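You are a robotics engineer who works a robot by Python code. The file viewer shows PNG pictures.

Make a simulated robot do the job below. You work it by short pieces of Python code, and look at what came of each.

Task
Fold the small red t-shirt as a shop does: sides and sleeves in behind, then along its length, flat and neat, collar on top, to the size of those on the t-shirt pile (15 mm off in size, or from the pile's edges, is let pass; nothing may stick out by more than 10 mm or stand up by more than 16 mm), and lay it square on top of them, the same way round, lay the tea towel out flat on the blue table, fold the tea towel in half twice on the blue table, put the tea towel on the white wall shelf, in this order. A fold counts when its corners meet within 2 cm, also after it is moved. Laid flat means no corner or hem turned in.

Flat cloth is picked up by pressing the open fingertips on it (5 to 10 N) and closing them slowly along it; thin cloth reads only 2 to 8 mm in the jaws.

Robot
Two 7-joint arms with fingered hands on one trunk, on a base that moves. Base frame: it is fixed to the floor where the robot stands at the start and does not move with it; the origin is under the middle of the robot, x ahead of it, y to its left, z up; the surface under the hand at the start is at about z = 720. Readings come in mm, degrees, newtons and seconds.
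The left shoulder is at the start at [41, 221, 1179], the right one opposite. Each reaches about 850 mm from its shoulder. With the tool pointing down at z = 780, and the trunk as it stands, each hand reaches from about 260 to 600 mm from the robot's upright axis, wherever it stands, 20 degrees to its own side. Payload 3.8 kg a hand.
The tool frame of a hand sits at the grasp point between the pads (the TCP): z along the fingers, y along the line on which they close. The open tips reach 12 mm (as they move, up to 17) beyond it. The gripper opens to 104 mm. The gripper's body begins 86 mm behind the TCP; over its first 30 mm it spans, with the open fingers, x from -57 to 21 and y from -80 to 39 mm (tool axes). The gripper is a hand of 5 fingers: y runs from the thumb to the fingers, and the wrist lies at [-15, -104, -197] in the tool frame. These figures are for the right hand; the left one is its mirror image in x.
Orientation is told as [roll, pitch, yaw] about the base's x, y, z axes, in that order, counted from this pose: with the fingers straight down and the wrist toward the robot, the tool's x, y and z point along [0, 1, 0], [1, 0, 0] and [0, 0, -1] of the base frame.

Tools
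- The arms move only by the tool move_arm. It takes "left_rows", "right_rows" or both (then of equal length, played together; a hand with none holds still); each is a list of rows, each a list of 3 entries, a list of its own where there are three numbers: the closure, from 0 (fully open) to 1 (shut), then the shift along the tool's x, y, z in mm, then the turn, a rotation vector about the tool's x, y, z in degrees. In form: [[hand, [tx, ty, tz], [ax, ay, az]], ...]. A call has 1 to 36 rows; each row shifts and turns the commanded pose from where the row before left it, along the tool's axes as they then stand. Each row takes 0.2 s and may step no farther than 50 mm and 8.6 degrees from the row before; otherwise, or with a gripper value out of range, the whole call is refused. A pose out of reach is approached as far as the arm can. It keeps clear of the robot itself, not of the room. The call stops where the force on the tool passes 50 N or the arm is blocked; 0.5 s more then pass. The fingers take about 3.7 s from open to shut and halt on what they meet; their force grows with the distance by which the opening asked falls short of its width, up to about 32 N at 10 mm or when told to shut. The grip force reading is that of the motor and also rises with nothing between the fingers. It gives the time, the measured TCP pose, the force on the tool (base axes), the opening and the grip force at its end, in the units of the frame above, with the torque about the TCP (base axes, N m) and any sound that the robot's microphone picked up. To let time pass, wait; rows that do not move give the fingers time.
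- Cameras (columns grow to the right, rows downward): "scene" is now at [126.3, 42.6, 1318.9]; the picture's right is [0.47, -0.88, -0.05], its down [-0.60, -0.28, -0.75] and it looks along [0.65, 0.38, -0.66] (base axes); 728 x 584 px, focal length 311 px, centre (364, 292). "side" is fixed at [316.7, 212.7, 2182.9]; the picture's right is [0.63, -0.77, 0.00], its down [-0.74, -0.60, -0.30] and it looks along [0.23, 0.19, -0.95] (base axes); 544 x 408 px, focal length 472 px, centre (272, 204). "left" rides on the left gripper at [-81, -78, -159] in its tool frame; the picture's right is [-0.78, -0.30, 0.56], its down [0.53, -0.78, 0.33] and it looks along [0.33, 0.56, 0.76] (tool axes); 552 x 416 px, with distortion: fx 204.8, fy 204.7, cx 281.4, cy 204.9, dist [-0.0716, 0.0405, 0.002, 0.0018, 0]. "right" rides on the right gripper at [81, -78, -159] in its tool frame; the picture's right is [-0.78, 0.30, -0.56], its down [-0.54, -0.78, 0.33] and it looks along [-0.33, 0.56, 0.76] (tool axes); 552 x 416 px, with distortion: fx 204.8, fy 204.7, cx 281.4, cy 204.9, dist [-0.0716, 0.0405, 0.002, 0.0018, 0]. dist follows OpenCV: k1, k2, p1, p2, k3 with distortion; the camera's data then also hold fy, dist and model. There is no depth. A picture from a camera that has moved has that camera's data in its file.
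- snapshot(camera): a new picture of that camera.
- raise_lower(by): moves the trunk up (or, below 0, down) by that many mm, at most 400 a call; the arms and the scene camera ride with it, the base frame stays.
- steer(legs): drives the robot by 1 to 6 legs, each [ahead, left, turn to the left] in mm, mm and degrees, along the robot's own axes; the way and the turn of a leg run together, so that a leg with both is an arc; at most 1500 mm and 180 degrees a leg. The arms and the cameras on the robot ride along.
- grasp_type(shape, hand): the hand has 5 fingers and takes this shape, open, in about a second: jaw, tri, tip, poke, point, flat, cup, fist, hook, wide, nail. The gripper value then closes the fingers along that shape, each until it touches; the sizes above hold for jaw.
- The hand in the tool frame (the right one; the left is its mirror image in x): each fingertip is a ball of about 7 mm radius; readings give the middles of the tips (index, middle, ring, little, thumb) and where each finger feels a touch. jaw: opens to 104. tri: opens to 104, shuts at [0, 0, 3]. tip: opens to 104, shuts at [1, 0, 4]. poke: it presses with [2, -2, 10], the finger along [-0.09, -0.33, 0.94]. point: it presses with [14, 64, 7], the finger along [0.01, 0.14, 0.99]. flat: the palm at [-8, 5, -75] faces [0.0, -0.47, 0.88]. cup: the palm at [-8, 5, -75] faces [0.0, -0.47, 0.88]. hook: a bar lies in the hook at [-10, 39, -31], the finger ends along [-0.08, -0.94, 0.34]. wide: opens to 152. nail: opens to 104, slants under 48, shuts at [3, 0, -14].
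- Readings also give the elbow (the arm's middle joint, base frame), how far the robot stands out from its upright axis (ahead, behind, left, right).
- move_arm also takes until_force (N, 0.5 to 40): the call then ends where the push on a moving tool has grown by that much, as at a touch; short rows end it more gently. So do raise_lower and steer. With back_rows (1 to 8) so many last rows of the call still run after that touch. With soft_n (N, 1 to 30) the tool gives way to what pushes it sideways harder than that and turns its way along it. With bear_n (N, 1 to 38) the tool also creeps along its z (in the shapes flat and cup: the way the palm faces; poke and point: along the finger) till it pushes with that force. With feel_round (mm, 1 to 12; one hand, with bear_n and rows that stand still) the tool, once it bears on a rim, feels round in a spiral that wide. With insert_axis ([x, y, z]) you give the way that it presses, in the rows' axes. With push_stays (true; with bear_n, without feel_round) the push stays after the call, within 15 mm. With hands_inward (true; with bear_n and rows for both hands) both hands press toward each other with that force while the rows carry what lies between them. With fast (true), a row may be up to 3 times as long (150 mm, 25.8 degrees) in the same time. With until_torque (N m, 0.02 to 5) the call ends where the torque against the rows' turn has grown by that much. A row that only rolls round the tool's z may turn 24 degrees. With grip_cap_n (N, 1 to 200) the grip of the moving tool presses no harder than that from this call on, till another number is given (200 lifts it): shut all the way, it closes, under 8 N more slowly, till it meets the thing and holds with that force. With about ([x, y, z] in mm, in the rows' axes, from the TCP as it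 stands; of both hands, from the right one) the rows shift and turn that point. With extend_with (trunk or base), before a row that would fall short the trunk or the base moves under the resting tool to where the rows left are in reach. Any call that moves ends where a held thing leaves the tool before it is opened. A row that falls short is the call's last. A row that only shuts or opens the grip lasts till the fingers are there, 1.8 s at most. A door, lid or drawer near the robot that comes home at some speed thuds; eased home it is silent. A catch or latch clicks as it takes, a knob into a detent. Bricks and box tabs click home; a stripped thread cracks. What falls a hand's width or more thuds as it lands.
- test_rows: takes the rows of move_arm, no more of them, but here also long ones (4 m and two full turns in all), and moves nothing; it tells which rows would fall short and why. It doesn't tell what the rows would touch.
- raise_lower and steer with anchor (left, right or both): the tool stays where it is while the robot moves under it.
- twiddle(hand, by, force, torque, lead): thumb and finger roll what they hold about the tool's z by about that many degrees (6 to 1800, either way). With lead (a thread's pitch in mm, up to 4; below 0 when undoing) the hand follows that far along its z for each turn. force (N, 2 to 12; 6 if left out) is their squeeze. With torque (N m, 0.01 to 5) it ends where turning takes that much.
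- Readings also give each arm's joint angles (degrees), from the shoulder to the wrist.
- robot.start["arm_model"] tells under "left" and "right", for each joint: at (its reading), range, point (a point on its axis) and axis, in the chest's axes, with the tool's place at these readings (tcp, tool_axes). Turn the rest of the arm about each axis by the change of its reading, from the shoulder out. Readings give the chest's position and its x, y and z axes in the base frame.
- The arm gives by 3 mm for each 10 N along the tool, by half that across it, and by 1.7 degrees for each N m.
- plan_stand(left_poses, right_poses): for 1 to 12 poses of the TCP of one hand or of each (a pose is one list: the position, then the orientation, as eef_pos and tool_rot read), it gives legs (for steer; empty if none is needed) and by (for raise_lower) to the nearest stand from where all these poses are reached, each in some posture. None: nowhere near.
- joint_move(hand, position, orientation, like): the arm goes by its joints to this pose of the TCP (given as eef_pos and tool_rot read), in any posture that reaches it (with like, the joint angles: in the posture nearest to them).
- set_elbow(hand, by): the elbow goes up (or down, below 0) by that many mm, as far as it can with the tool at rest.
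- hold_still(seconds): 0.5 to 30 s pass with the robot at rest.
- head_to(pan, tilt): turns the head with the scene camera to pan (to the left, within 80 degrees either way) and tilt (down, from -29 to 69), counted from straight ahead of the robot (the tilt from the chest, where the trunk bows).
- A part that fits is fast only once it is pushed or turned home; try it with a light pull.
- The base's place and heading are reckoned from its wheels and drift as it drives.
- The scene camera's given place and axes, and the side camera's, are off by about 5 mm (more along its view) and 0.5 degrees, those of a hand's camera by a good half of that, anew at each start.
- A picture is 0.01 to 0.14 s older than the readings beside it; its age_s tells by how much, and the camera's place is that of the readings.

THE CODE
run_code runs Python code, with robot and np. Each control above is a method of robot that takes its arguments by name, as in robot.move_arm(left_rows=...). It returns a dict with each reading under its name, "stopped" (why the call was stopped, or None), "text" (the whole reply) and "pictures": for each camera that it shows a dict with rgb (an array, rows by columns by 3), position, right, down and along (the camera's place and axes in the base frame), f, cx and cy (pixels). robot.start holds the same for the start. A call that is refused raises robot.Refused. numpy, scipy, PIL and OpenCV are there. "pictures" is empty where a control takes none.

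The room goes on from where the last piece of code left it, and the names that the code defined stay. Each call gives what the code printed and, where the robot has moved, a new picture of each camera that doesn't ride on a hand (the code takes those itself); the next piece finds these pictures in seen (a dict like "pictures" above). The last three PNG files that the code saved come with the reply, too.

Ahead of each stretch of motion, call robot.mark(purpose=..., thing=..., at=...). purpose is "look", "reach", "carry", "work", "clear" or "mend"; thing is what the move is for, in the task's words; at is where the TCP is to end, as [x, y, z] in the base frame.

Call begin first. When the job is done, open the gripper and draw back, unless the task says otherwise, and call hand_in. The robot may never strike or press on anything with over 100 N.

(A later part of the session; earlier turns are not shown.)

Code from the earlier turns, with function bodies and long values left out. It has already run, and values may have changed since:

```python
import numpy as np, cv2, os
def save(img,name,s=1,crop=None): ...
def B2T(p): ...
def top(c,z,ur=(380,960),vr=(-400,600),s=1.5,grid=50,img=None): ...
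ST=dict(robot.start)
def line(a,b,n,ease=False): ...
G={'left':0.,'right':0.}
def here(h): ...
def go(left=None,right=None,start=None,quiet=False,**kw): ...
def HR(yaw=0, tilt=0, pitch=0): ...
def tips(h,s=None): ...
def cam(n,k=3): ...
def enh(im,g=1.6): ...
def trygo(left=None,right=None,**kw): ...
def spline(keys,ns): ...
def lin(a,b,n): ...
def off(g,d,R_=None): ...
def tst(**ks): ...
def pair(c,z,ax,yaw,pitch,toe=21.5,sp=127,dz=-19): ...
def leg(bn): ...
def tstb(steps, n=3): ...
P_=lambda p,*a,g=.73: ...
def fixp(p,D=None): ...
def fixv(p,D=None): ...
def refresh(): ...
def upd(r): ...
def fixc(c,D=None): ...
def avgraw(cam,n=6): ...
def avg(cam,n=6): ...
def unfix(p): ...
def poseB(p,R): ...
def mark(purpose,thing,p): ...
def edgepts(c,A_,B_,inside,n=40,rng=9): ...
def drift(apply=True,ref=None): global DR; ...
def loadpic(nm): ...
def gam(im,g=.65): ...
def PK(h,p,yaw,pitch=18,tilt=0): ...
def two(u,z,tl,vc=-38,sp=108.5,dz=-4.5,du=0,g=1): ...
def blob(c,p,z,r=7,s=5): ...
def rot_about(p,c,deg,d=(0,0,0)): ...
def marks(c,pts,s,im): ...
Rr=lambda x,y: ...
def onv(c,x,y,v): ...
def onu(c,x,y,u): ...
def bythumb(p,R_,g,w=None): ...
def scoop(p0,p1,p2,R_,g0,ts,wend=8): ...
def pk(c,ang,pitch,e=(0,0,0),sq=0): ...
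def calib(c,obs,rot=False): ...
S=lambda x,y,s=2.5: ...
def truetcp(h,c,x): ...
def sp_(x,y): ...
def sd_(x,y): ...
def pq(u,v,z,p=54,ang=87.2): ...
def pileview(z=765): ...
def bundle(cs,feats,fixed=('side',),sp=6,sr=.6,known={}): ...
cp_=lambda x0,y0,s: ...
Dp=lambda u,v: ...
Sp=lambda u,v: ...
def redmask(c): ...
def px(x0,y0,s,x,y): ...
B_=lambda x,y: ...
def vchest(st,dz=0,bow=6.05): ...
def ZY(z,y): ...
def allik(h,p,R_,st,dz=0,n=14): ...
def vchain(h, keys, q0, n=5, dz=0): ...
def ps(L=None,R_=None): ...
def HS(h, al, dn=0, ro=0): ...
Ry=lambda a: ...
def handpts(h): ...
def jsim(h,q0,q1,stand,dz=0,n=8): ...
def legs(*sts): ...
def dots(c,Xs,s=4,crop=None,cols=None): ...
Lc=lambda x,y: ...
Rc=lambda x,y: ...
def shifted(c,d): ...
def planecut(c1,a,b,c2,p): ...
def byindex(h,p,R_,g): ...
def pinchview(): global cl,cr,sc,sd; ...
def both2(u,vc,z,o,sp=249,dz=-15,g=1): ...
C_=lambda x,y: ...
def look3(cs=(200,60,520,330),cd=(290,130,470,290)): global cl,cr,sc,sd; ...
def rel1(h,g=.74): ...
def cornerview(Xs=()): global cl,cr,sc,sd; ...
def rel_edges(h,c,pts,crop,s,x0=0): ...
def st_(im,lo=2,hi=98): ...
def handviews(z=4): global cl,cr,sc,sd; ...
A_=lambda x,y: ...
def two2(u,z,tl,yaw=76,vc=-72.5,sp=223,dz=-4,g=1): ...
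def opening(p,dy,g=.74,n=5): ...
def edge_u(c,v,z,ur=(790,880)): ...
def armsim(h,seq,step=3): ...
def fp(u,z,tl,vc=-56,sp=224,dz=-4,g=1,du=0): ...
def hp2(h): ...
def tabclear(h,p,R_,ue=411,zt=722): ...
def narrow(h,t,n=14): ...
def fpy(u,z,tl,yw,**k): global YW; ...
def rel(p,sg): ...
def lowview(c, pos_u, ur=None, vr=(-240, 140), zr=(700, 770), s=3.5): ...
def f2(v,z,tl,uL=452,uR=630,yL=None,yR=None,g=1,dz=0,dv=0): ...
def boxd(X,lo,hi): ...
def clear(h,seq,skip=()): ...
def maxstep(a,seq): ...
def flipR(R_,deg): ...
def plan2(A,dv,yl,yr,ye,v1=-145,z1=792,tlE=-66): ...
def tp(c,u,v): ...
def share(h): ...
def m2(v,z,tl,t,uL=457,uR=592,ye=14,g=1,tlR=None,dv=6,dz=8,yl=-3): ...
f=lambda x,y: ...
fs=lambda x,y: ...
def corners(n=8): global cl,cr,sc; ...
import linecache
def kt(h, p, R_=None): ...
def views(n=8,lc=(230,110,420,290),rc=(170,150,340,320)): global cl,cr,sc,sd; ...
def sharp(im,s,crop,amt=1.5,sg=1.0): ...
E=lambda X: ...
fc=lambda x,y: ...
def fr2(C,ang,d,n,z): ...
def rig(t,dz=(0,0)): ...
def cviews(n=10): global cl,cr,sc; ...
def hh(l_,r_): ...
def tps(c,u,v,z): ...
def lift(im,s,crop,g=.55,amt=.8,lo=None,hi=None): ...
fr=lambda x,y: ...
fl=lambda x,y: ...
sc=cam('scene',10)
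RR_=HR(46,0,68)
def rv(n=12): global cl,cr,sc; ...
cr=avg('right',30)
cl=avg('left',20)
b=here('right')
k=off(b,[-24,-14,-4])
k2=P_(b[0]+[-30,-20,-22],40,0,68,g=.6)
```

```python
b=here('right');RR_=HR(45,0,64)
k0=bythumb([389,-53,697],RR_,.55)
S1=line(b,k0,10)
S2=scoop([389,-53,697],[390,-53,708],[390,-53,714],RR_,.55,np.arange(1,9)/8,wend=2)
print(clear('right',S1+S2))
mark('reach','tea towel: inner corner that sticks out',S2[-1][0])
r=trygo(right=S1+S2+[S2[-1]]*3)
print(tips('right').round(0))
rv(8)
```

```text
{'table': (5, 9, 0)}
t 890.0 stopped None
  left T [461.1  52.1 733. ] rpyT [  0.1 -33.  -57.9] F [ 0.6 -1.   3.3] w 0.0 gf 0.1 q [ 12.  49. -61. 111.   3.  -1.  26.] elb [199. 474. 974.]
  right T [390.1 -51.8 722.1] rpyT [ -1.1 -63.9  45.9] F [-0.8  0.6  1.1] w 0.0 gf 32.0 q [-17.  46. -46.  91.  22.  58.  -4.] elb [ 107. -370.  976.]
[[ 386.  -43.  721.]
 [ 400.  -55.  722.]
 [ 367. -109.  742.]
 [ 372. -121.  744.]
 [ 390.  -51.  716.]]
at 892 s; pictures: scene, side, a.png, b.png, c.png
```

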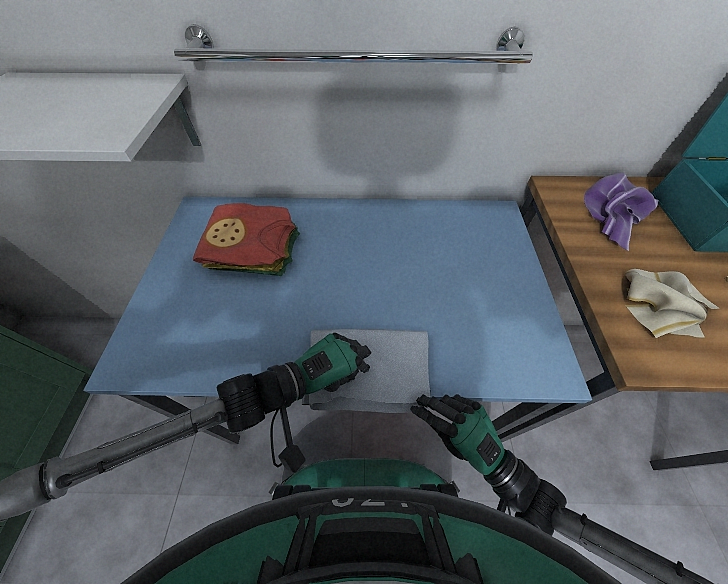

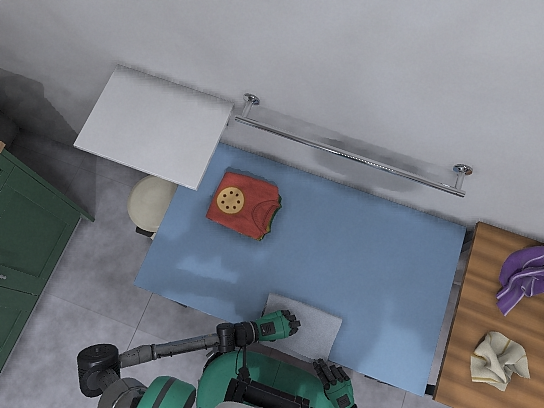

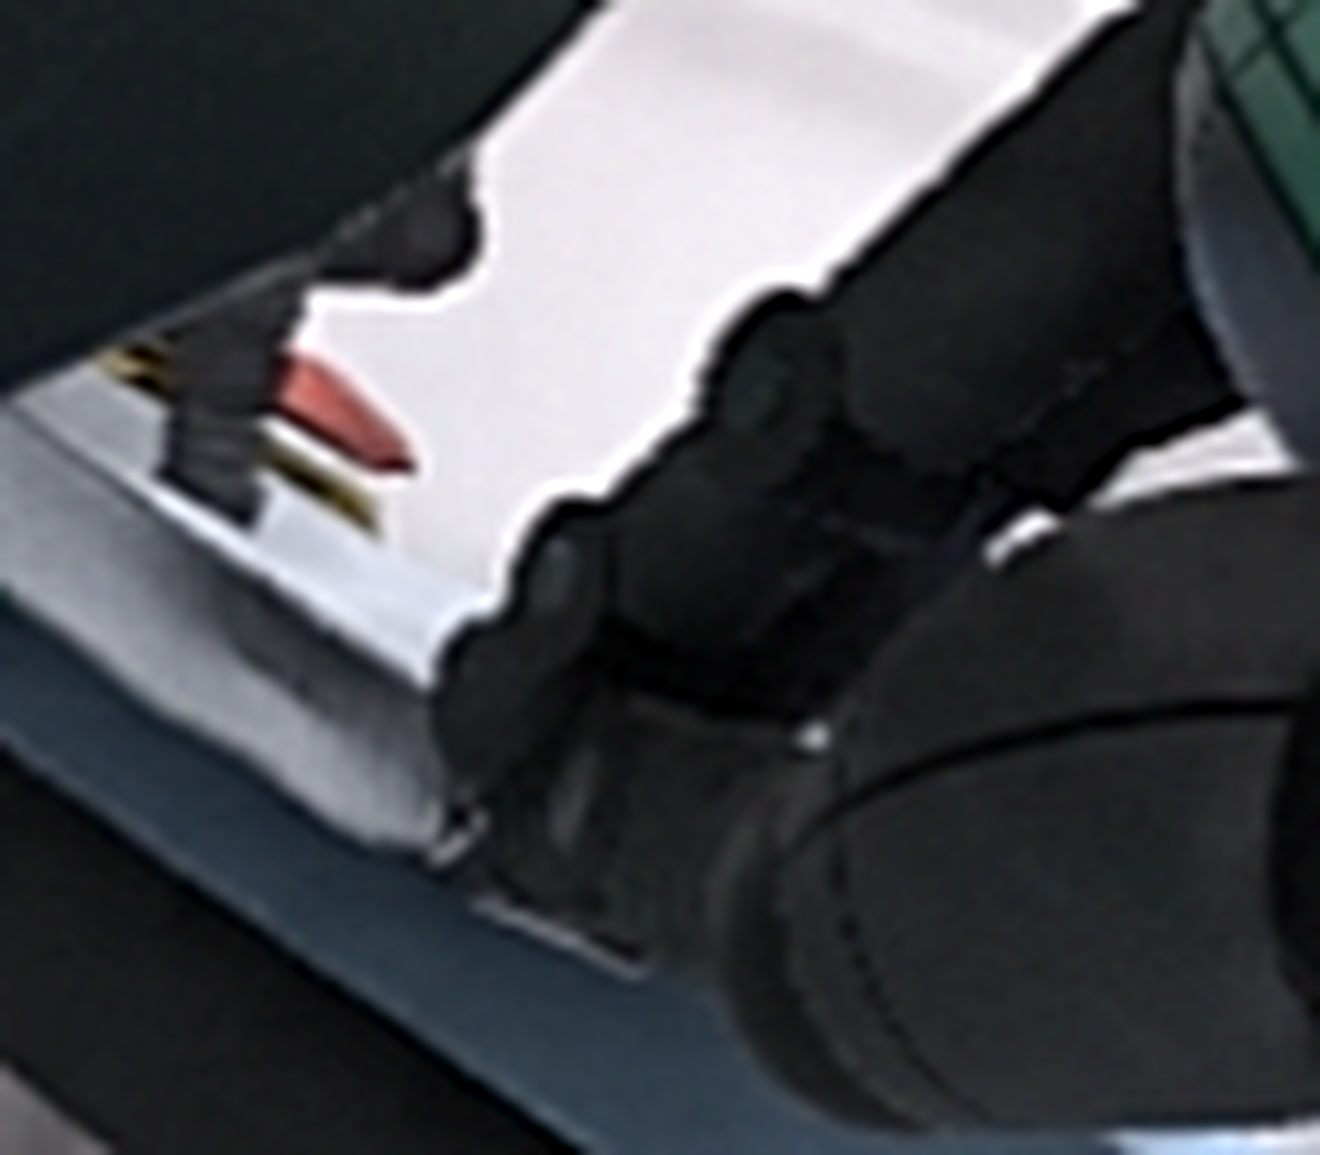

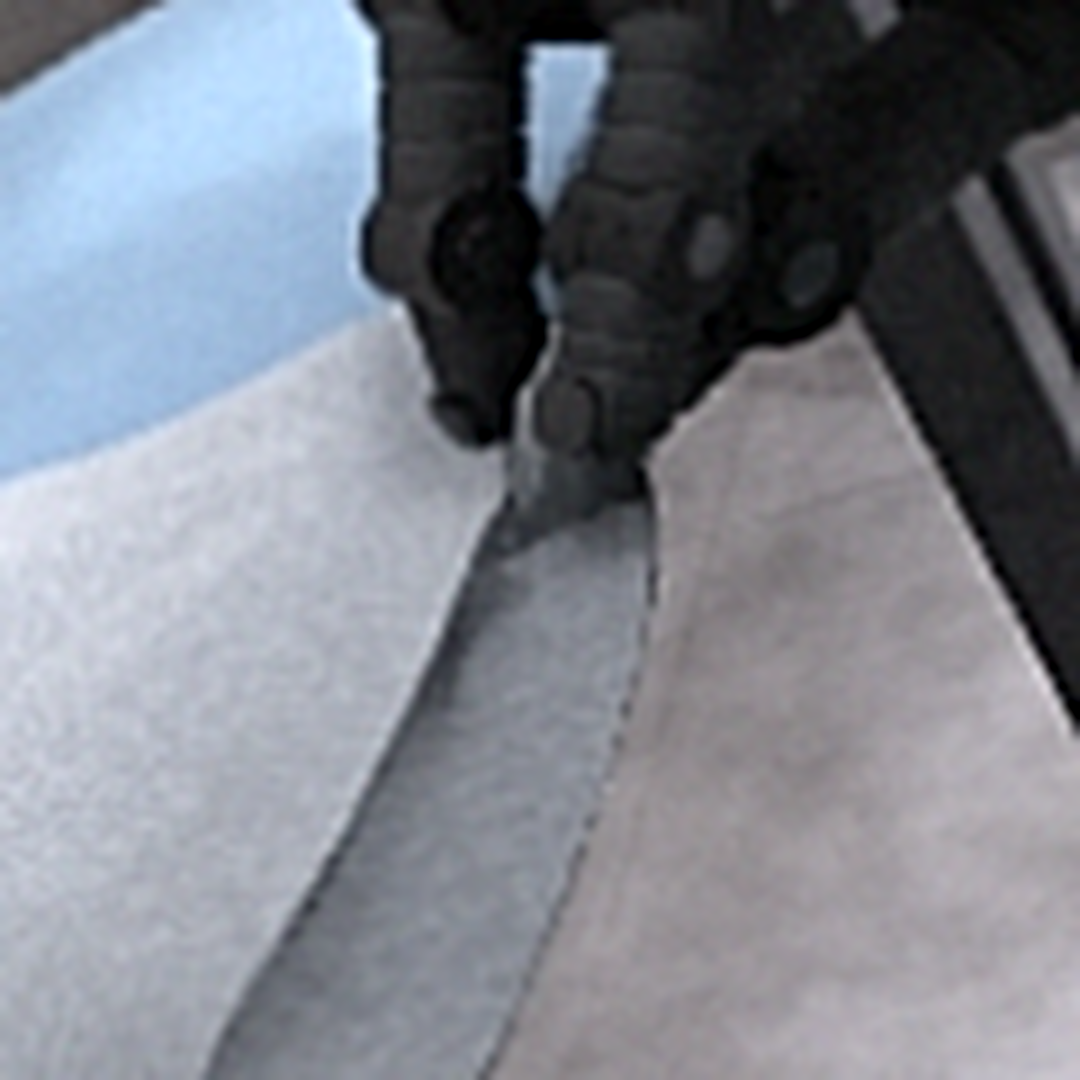

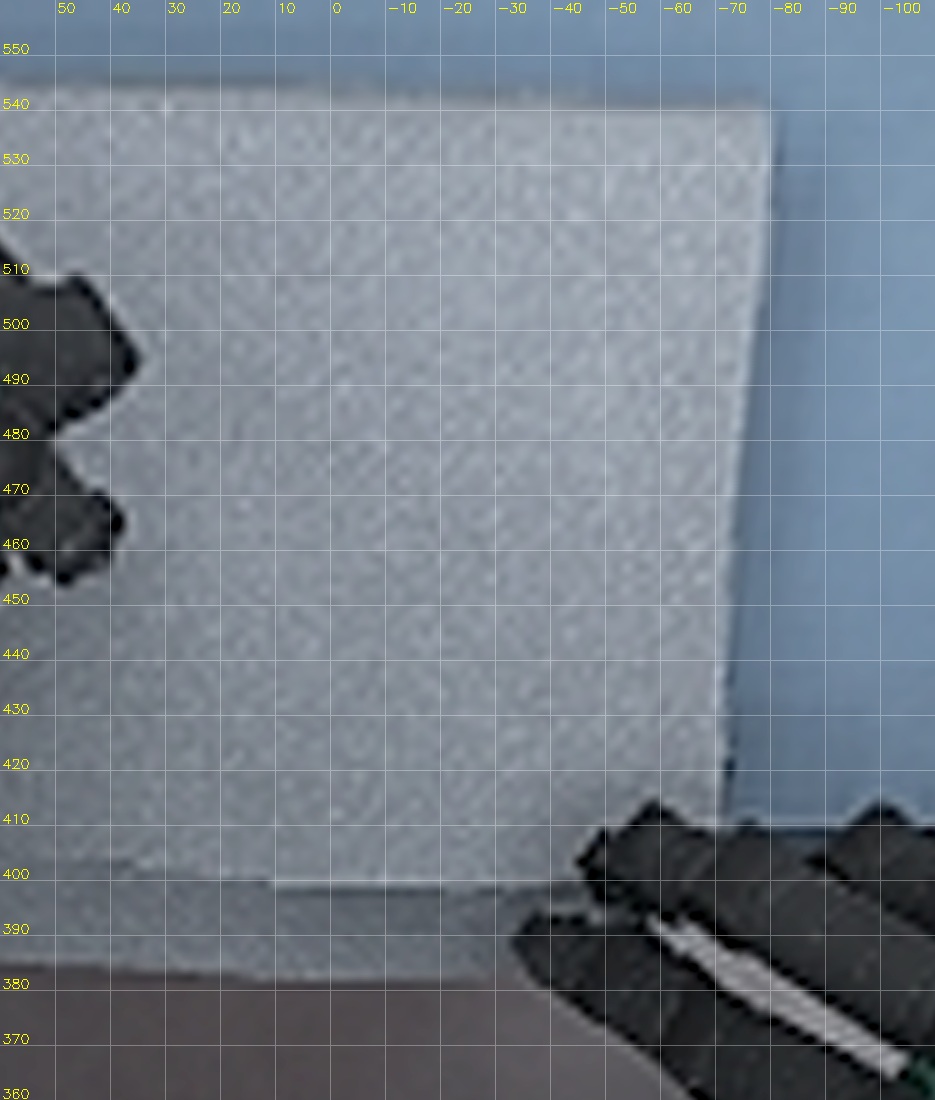

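```python
a=here('left');b=here('right');G['right']=1.
k=(b[0]+[14,0,26],HR(45,0,54),1)
mark('work','tea towel: set the upper corners back over the lower ones',k[0])
R_=spline([b,(b[0]+[4,0,14],HR(45,0,60),1),k],[3,4]);L=line(a,off(a,[10,0,0]),7,True)
r=trygo(L,R_);print(tips('right').round(0))
rv(8)
```

```text
t 893.4 stopped None
  left T [470.4  52.1 733.1] rpyT [  0.1 -33.  -58. ] F [-0.2 -1.2  4.3] w 0.0 gf 0.1 q [ 14.  49. -62. 110.   4.  -1.  26.] elb [208. 472. 975.]
  right T [403.9 -52.1 748.1] rpyT [  0.5 -54.3  45. ] F [-0.4  1.2  0.6] w 0.0 gf 31.9 q [-21.  55. -41. 107.  28.  41.  -7.] elb [ 107. -399. 1009.]
[[ 400.  -43.  747.]
 [ 413.  -55.  748.]
 [ 382. -110.  782.]
 [ 387. -121.  784.]
 [ 403.  -51.  743.]]
at 893 s; pictures: scene, side, a.png, b.png, c.png
```

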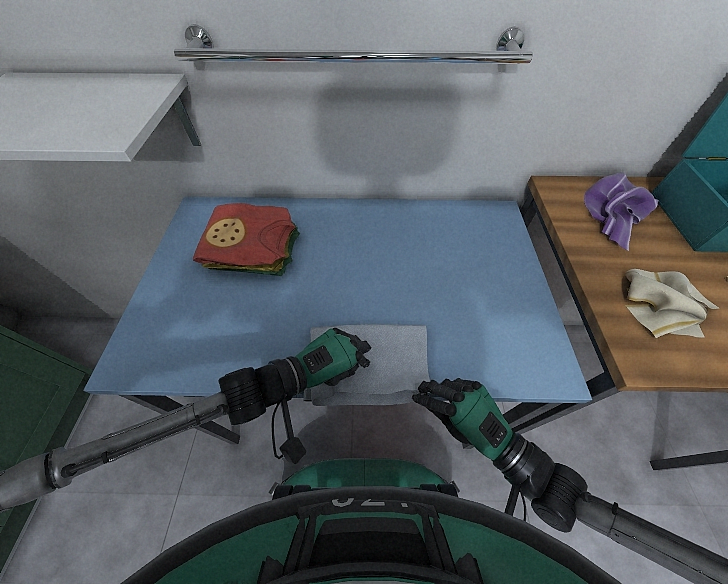

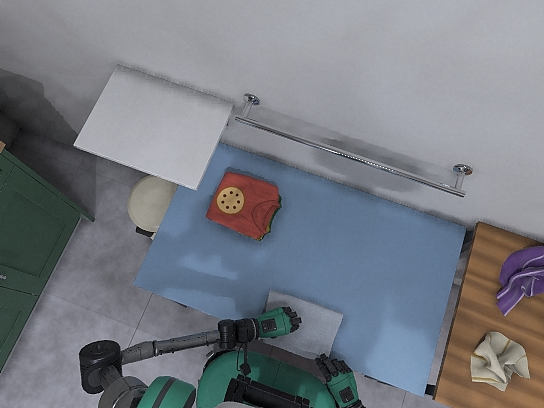

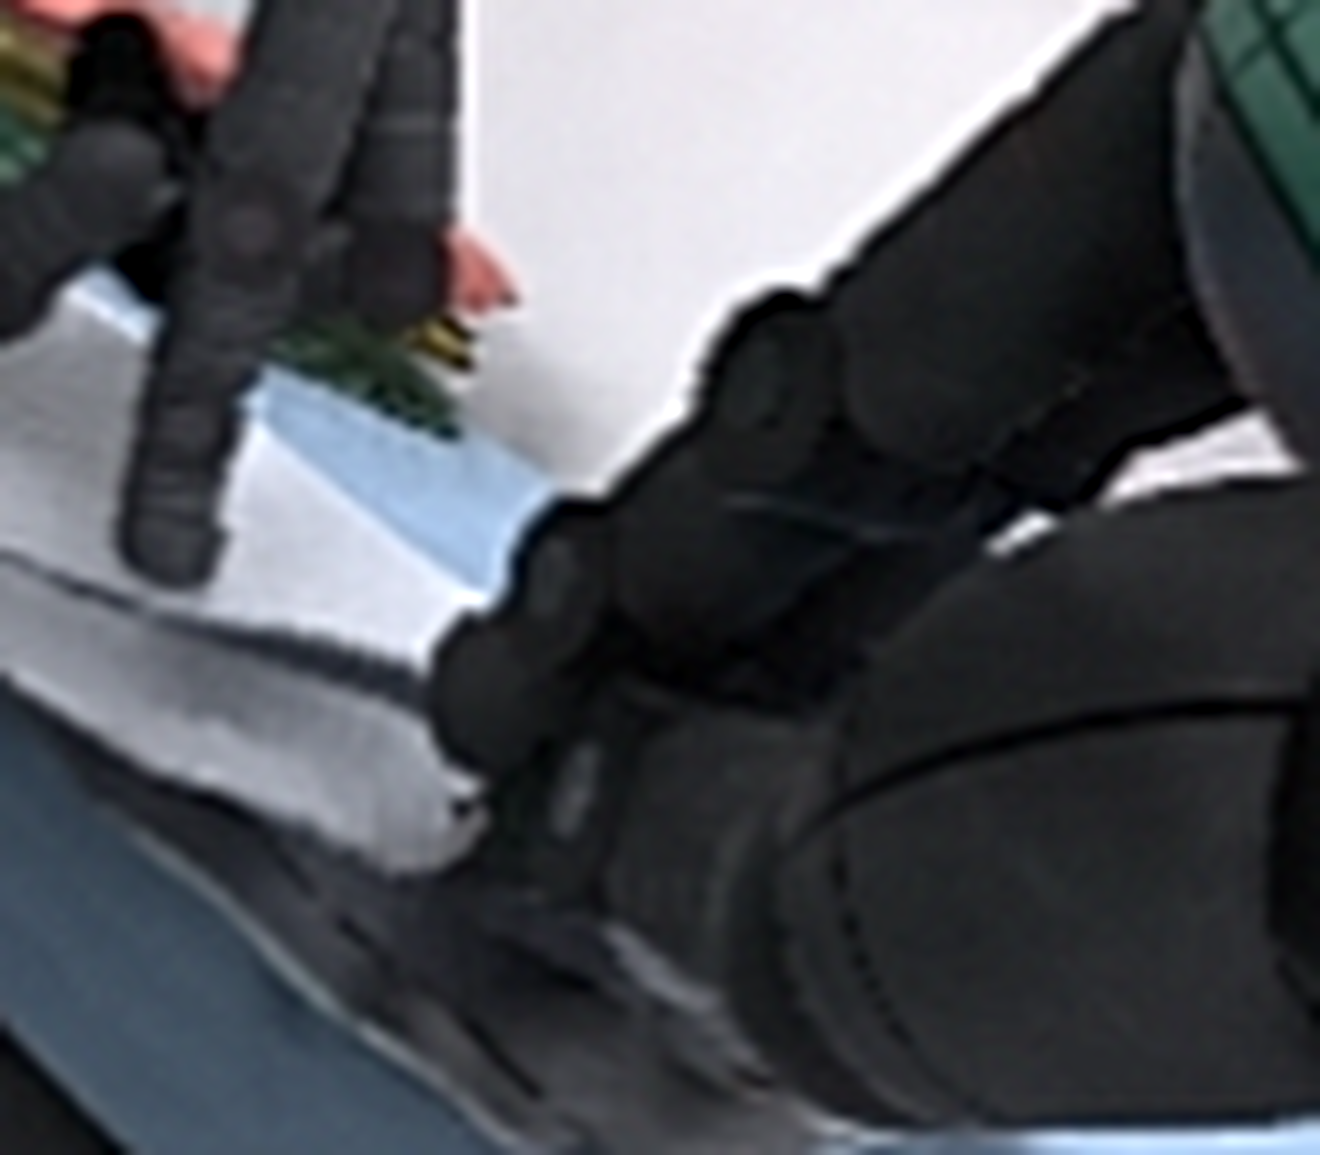

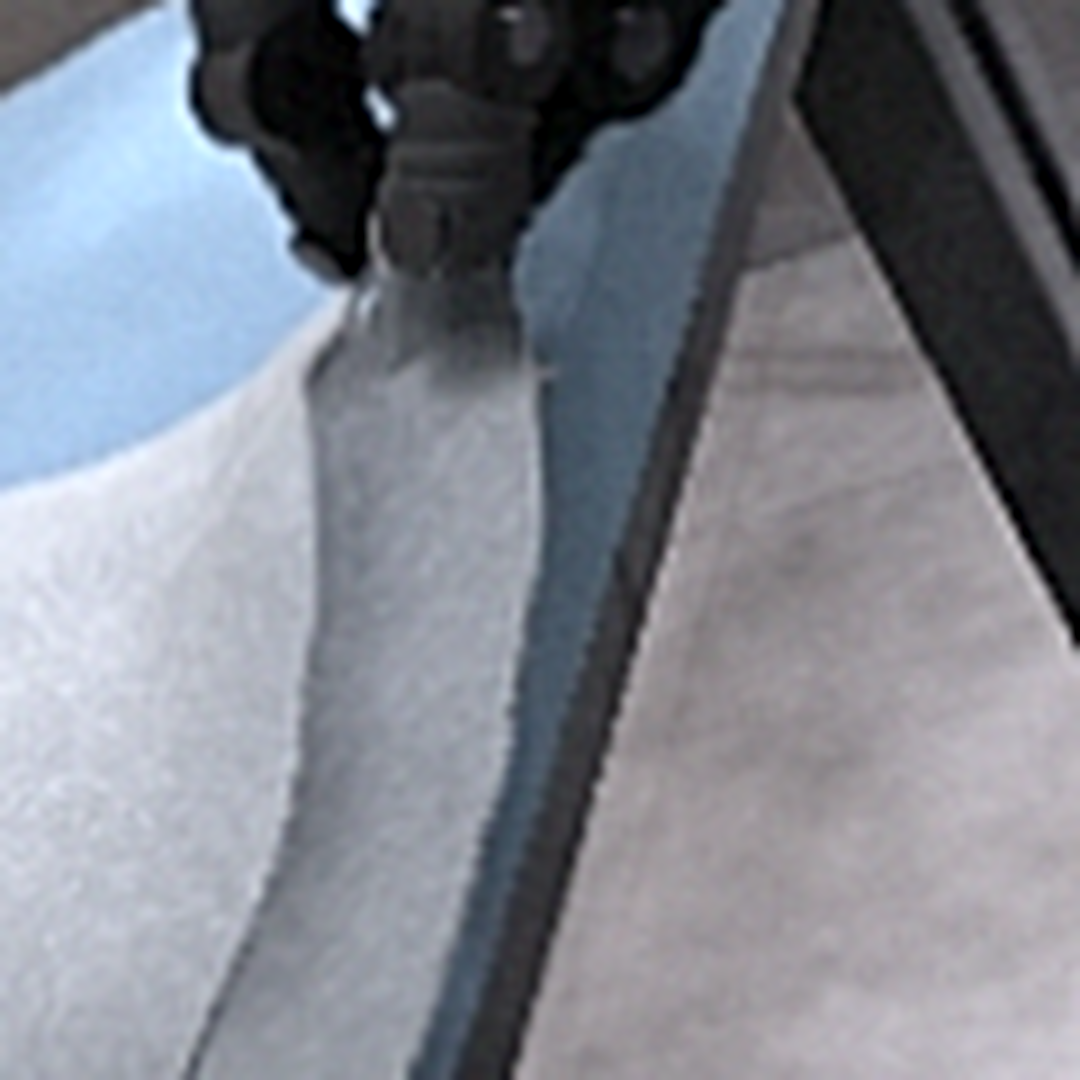

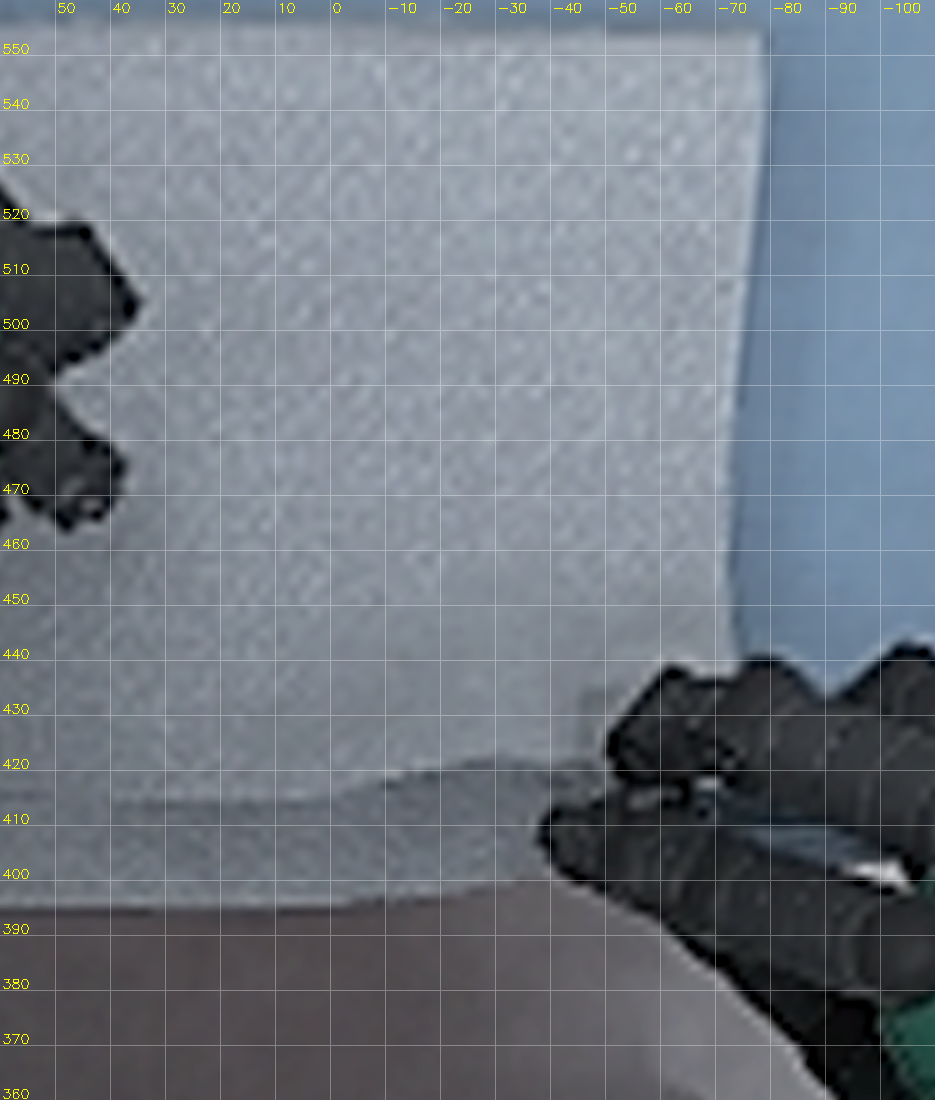

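```python
cr=avg('right',24)
save(lift(cr['rgb'],12,(215,225,325,325),.7,.7),'a.png')
save(lift(top(cr,718,(390,480),(-90,20),10,10),1,(0,0,1100,900),.7,0),'b.png')
print(B2T(cr['position']).round())
```

```text
[ 224. -121.  778.]
at 893 s; pictures: a.png, b.png
```

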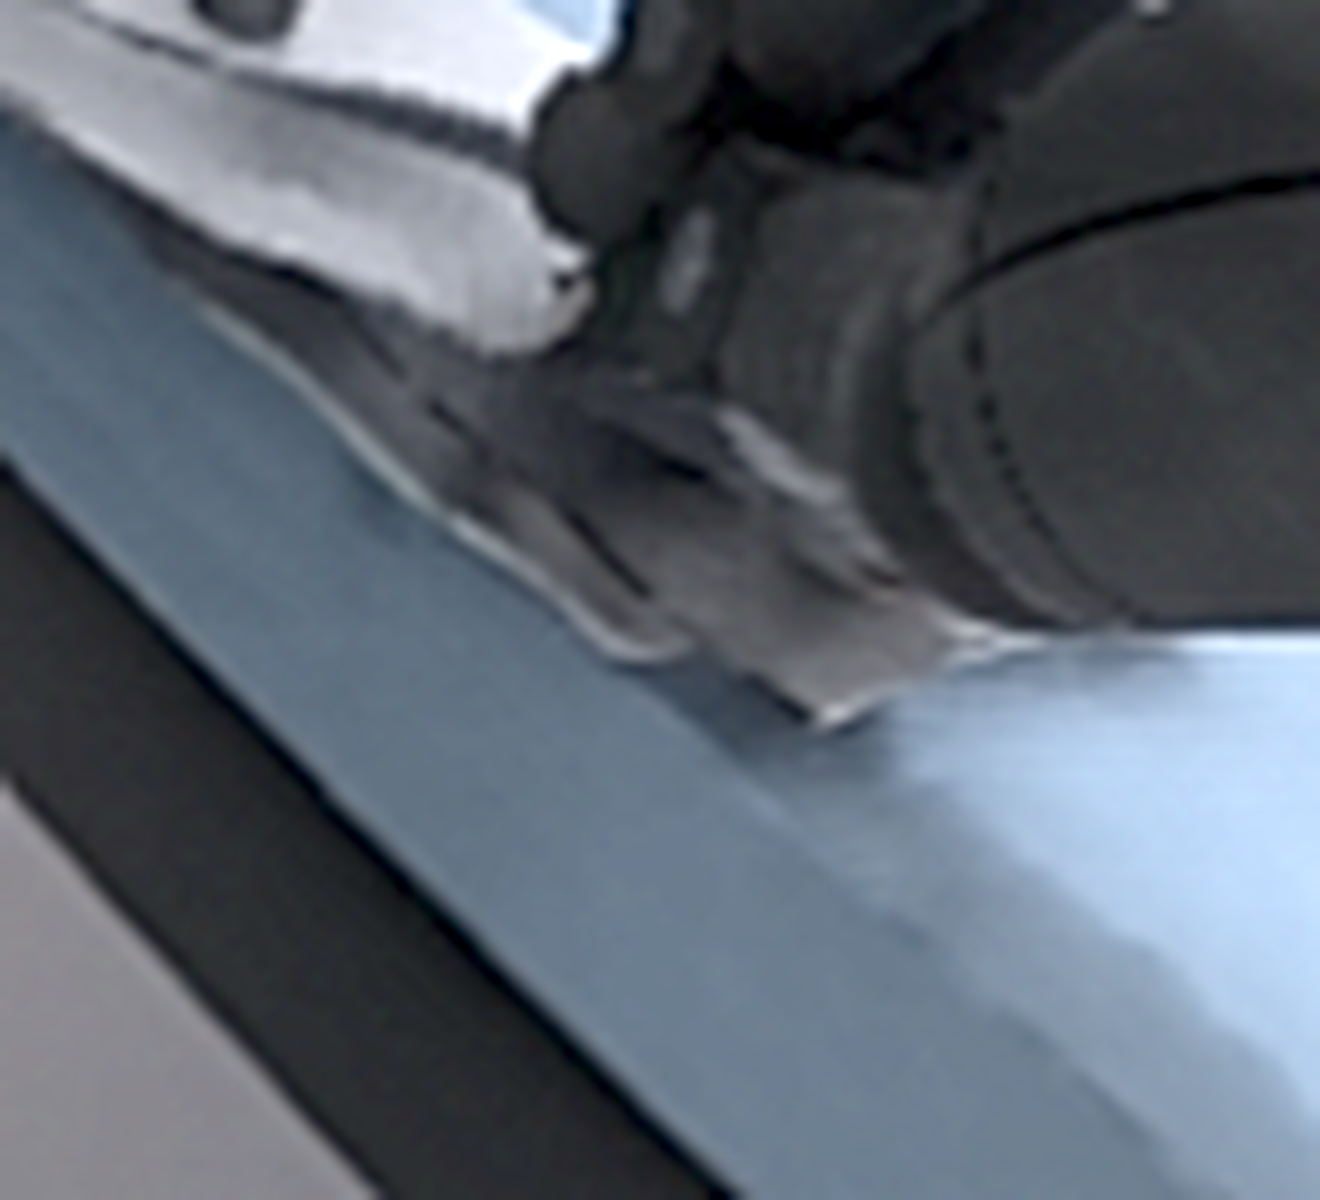

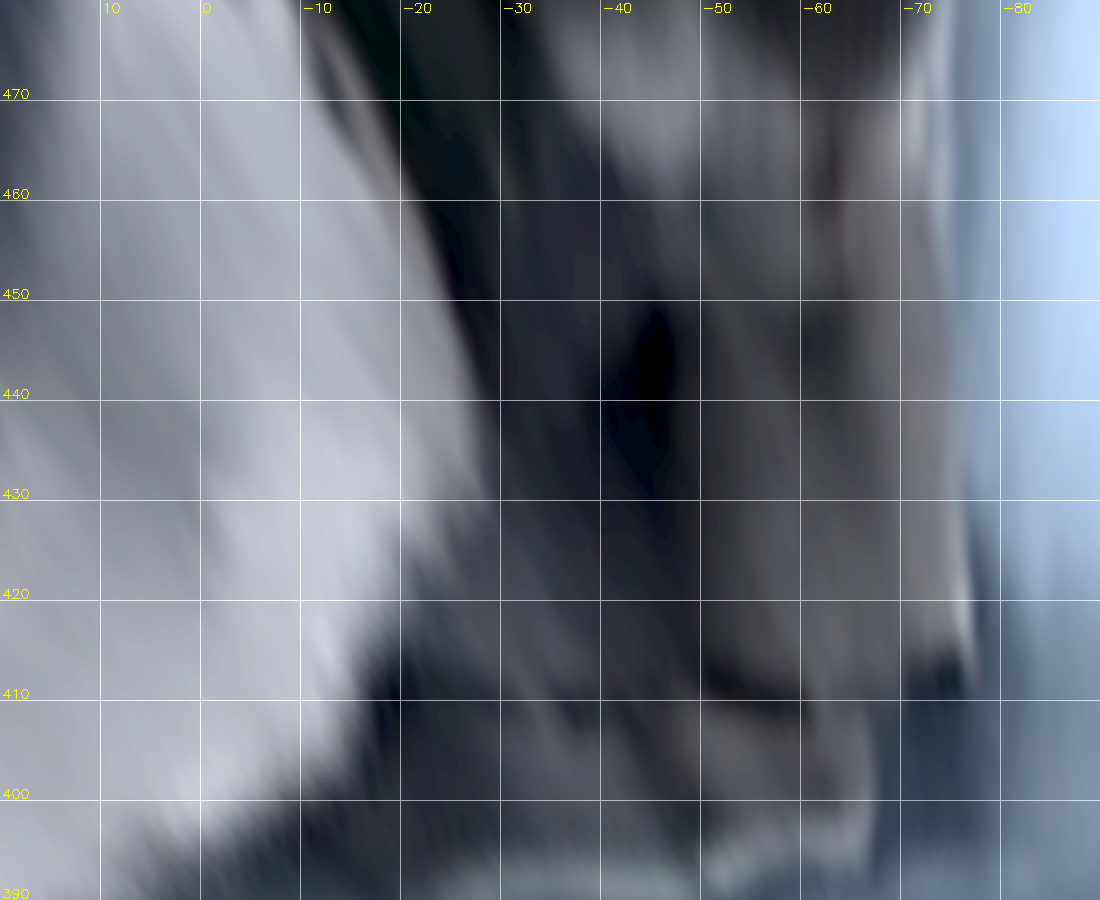

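```python
def kth(h,p,R_):
    a=here(h);t=a[1].T@(tips(h)[4]-a[0]);return (np.array(p,float)-R_@t,R_,1.)
b=here('right');RR_=HR(45,0,47)
R_=spline([b,kth('right',[418,-55,740],HR(45,0,49)),kth('right',[421,-56,728.5],RR_)],[4,4])
r=trygo(right=R_);print(tips('right').round(0)[[0,1,4]])
def rv(n=10):
    global cl,cr,sc
    cr=avg('right',n);cl=avg('left',n);sc=cam('scene',n)
    save(lift(cr['rgb'],9,(200,175,340,310),.8,.7),'a.png');save(lift(cl['rgb'],7,(260,110,430,270),.9,.7),'b.png')
    save(enh(top(sc,726,(380,590),(-110,60),5.5,10),1.2),'c.png')
rv()
```

```text
t 895.3 stopped None
  left T [470.6  51.9 733.2] rpyT [  0.2 -33.  -58. ] F [ 0.2 -1.3  4.2] w 0.0 gf 0.0 q [ 14.  49. -62. 110.   4.  -1.  26.] elb [208. 472. 975.]
  right T [422.1 -56.8 733.6] rpyT [ -0.1 -47.   44.8] F [-0.4  0.4  0.7] w 0.0 gf 32.1 q [-20.  55. -39. 109.  31.  31.  -8.] elb [ 111. -401. 1009.]
[[418. -48. 732.]
 [432. -60. 732.]
 [421. -57. 728.]]
at 895 s; pictures: scene, side, a.png, b.png, c.png
```

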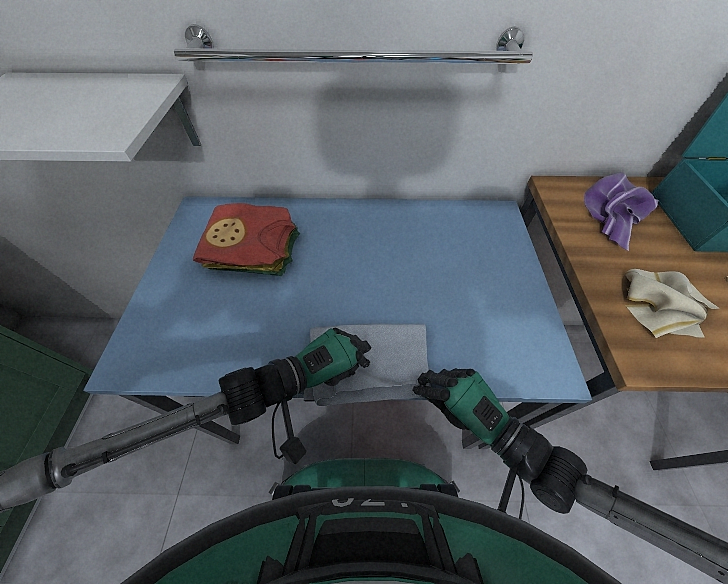

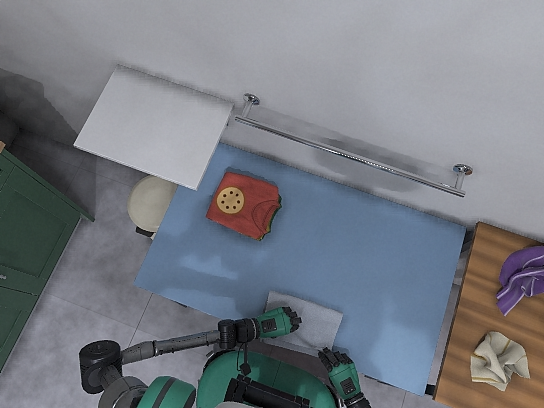

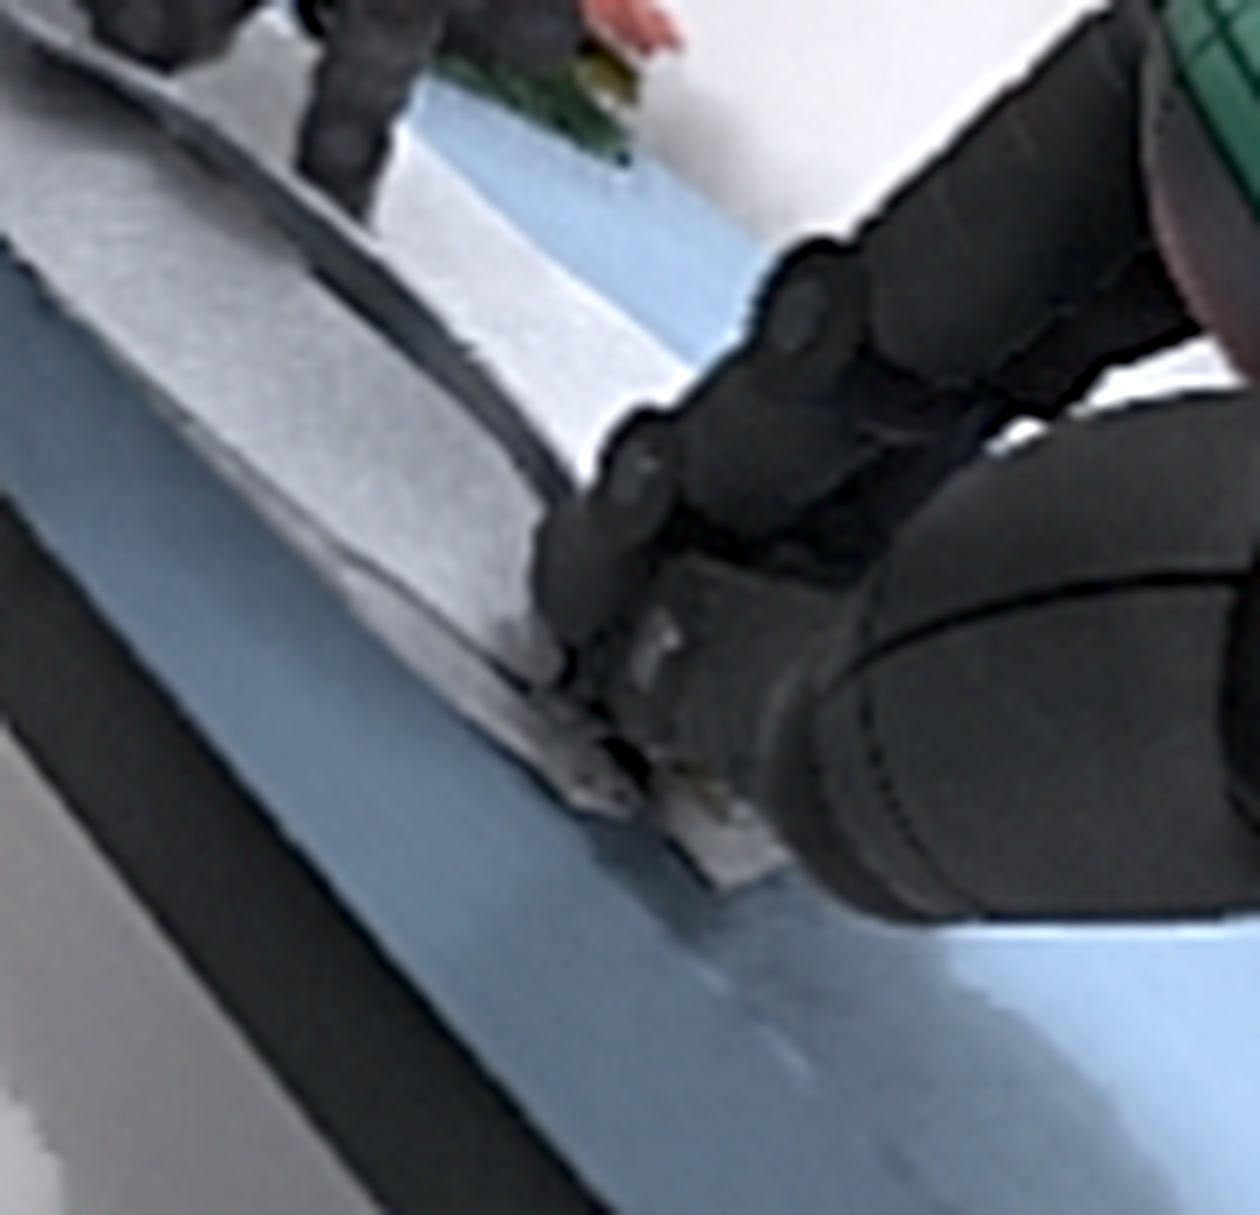

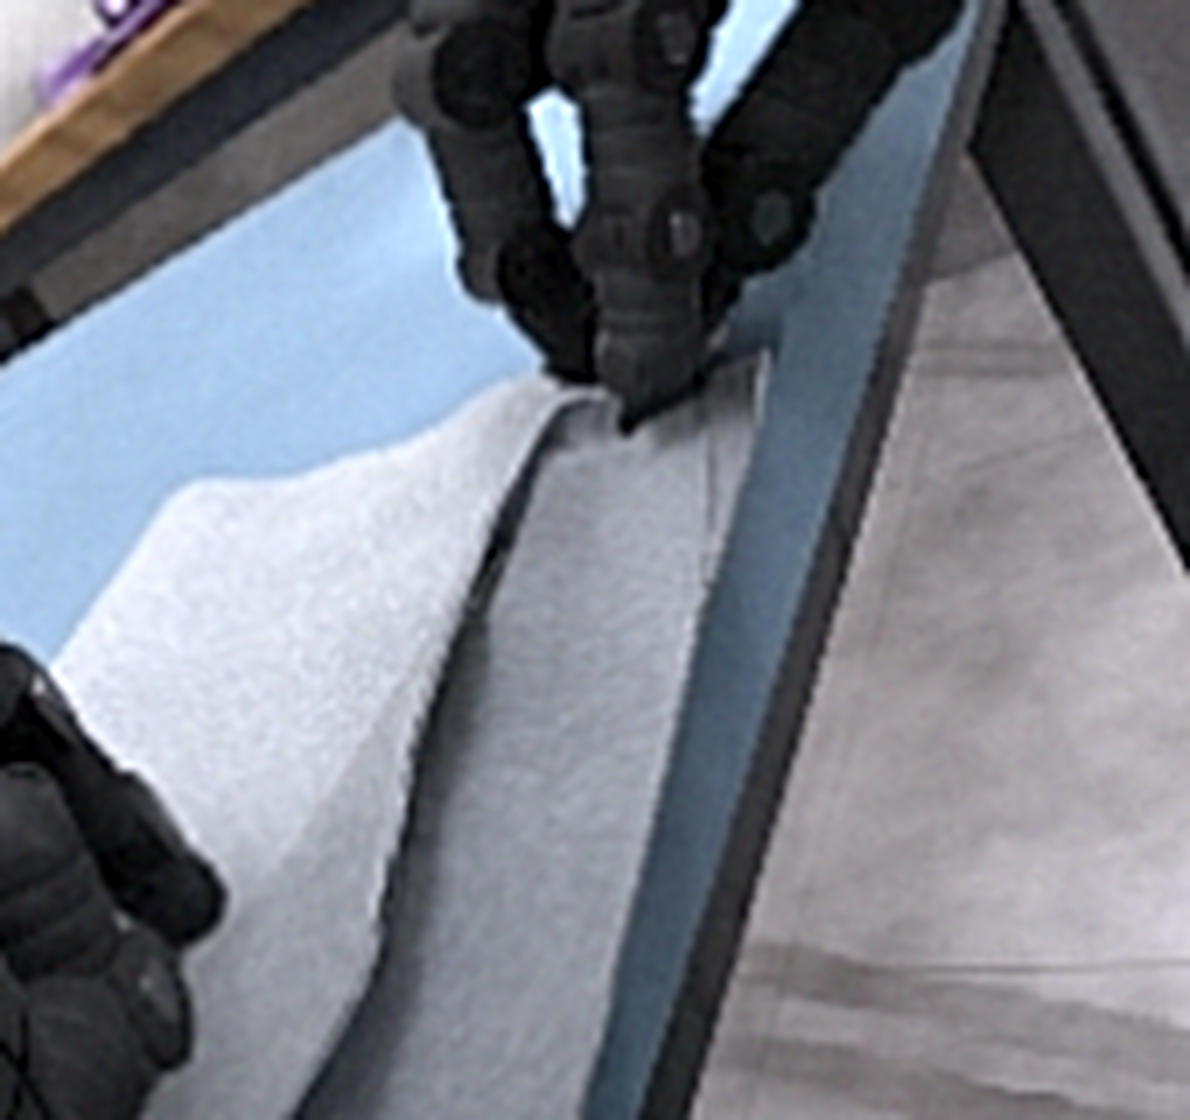

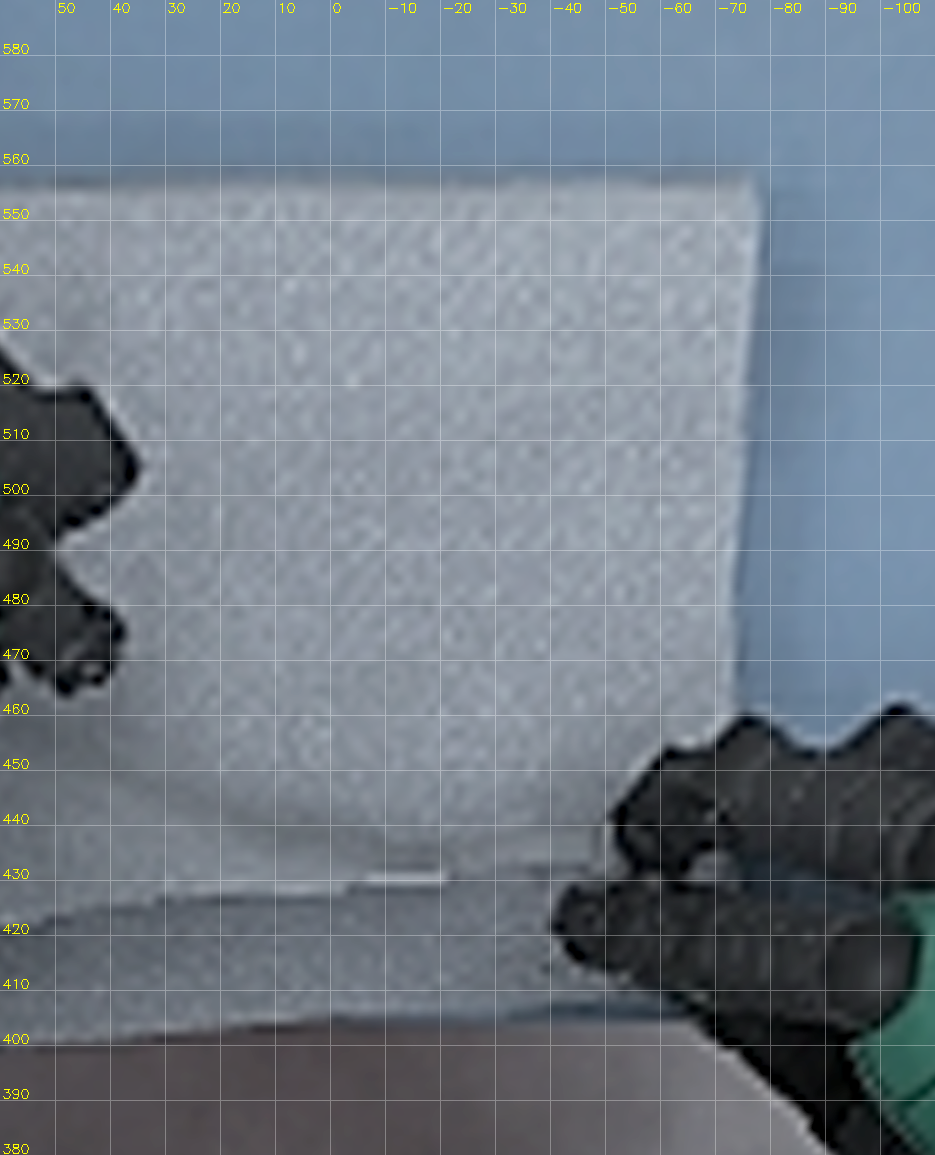

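```python
b=here('right');F0=B2T(ST['right_force'])
go(right=lin(b,off(b,[0,0,-3.5]),2),quiet=True);print(B2T(ST['right_force']).round(1),tips('right').round(0)[[0,1,4]])
a=here('left');RL_=HR(-66,0,33)
L=spline([a,off(a,[0,0,20]),kt('left',[436,-18,760],RL_),kt('left',[434,-27,748],RL_)],[3,6,3])
mark('work','tea towel: press the spare cloth toward the fold',L[-1][0])
r=trygo(L);print(tips('left')[0].round(1))
rv(8)
```

```text
[-0.9  0.5  2.3] [[418. -48. 729.]
 [431. -60. 730.]
 [421. -57. 726.]]
t 898.6 stopped None
  left T [434.8 -20.9 748.7] rpyT [  0.  -32.7 -66.2] F [ 0.7 -0.9  0.6] w 0.0 gf 0.0 q [ 25.  43. -75. 112.   6.  -7.  24.] elb [246. 449. 964.]
  right T [421.5 -56.8 730.6] rpyT [ -0.1 -47.   44.8] F [-0.9  0.5  3. ] w 0.0 gf 31.7 q [-20.  55. -39. 108.  31.  31.  -8.] elb [ 112. -399. 1008.]
[432.  -23.4 746.4]
at 899 s; pictures: scene, side, a.png, b.png, c.png
```

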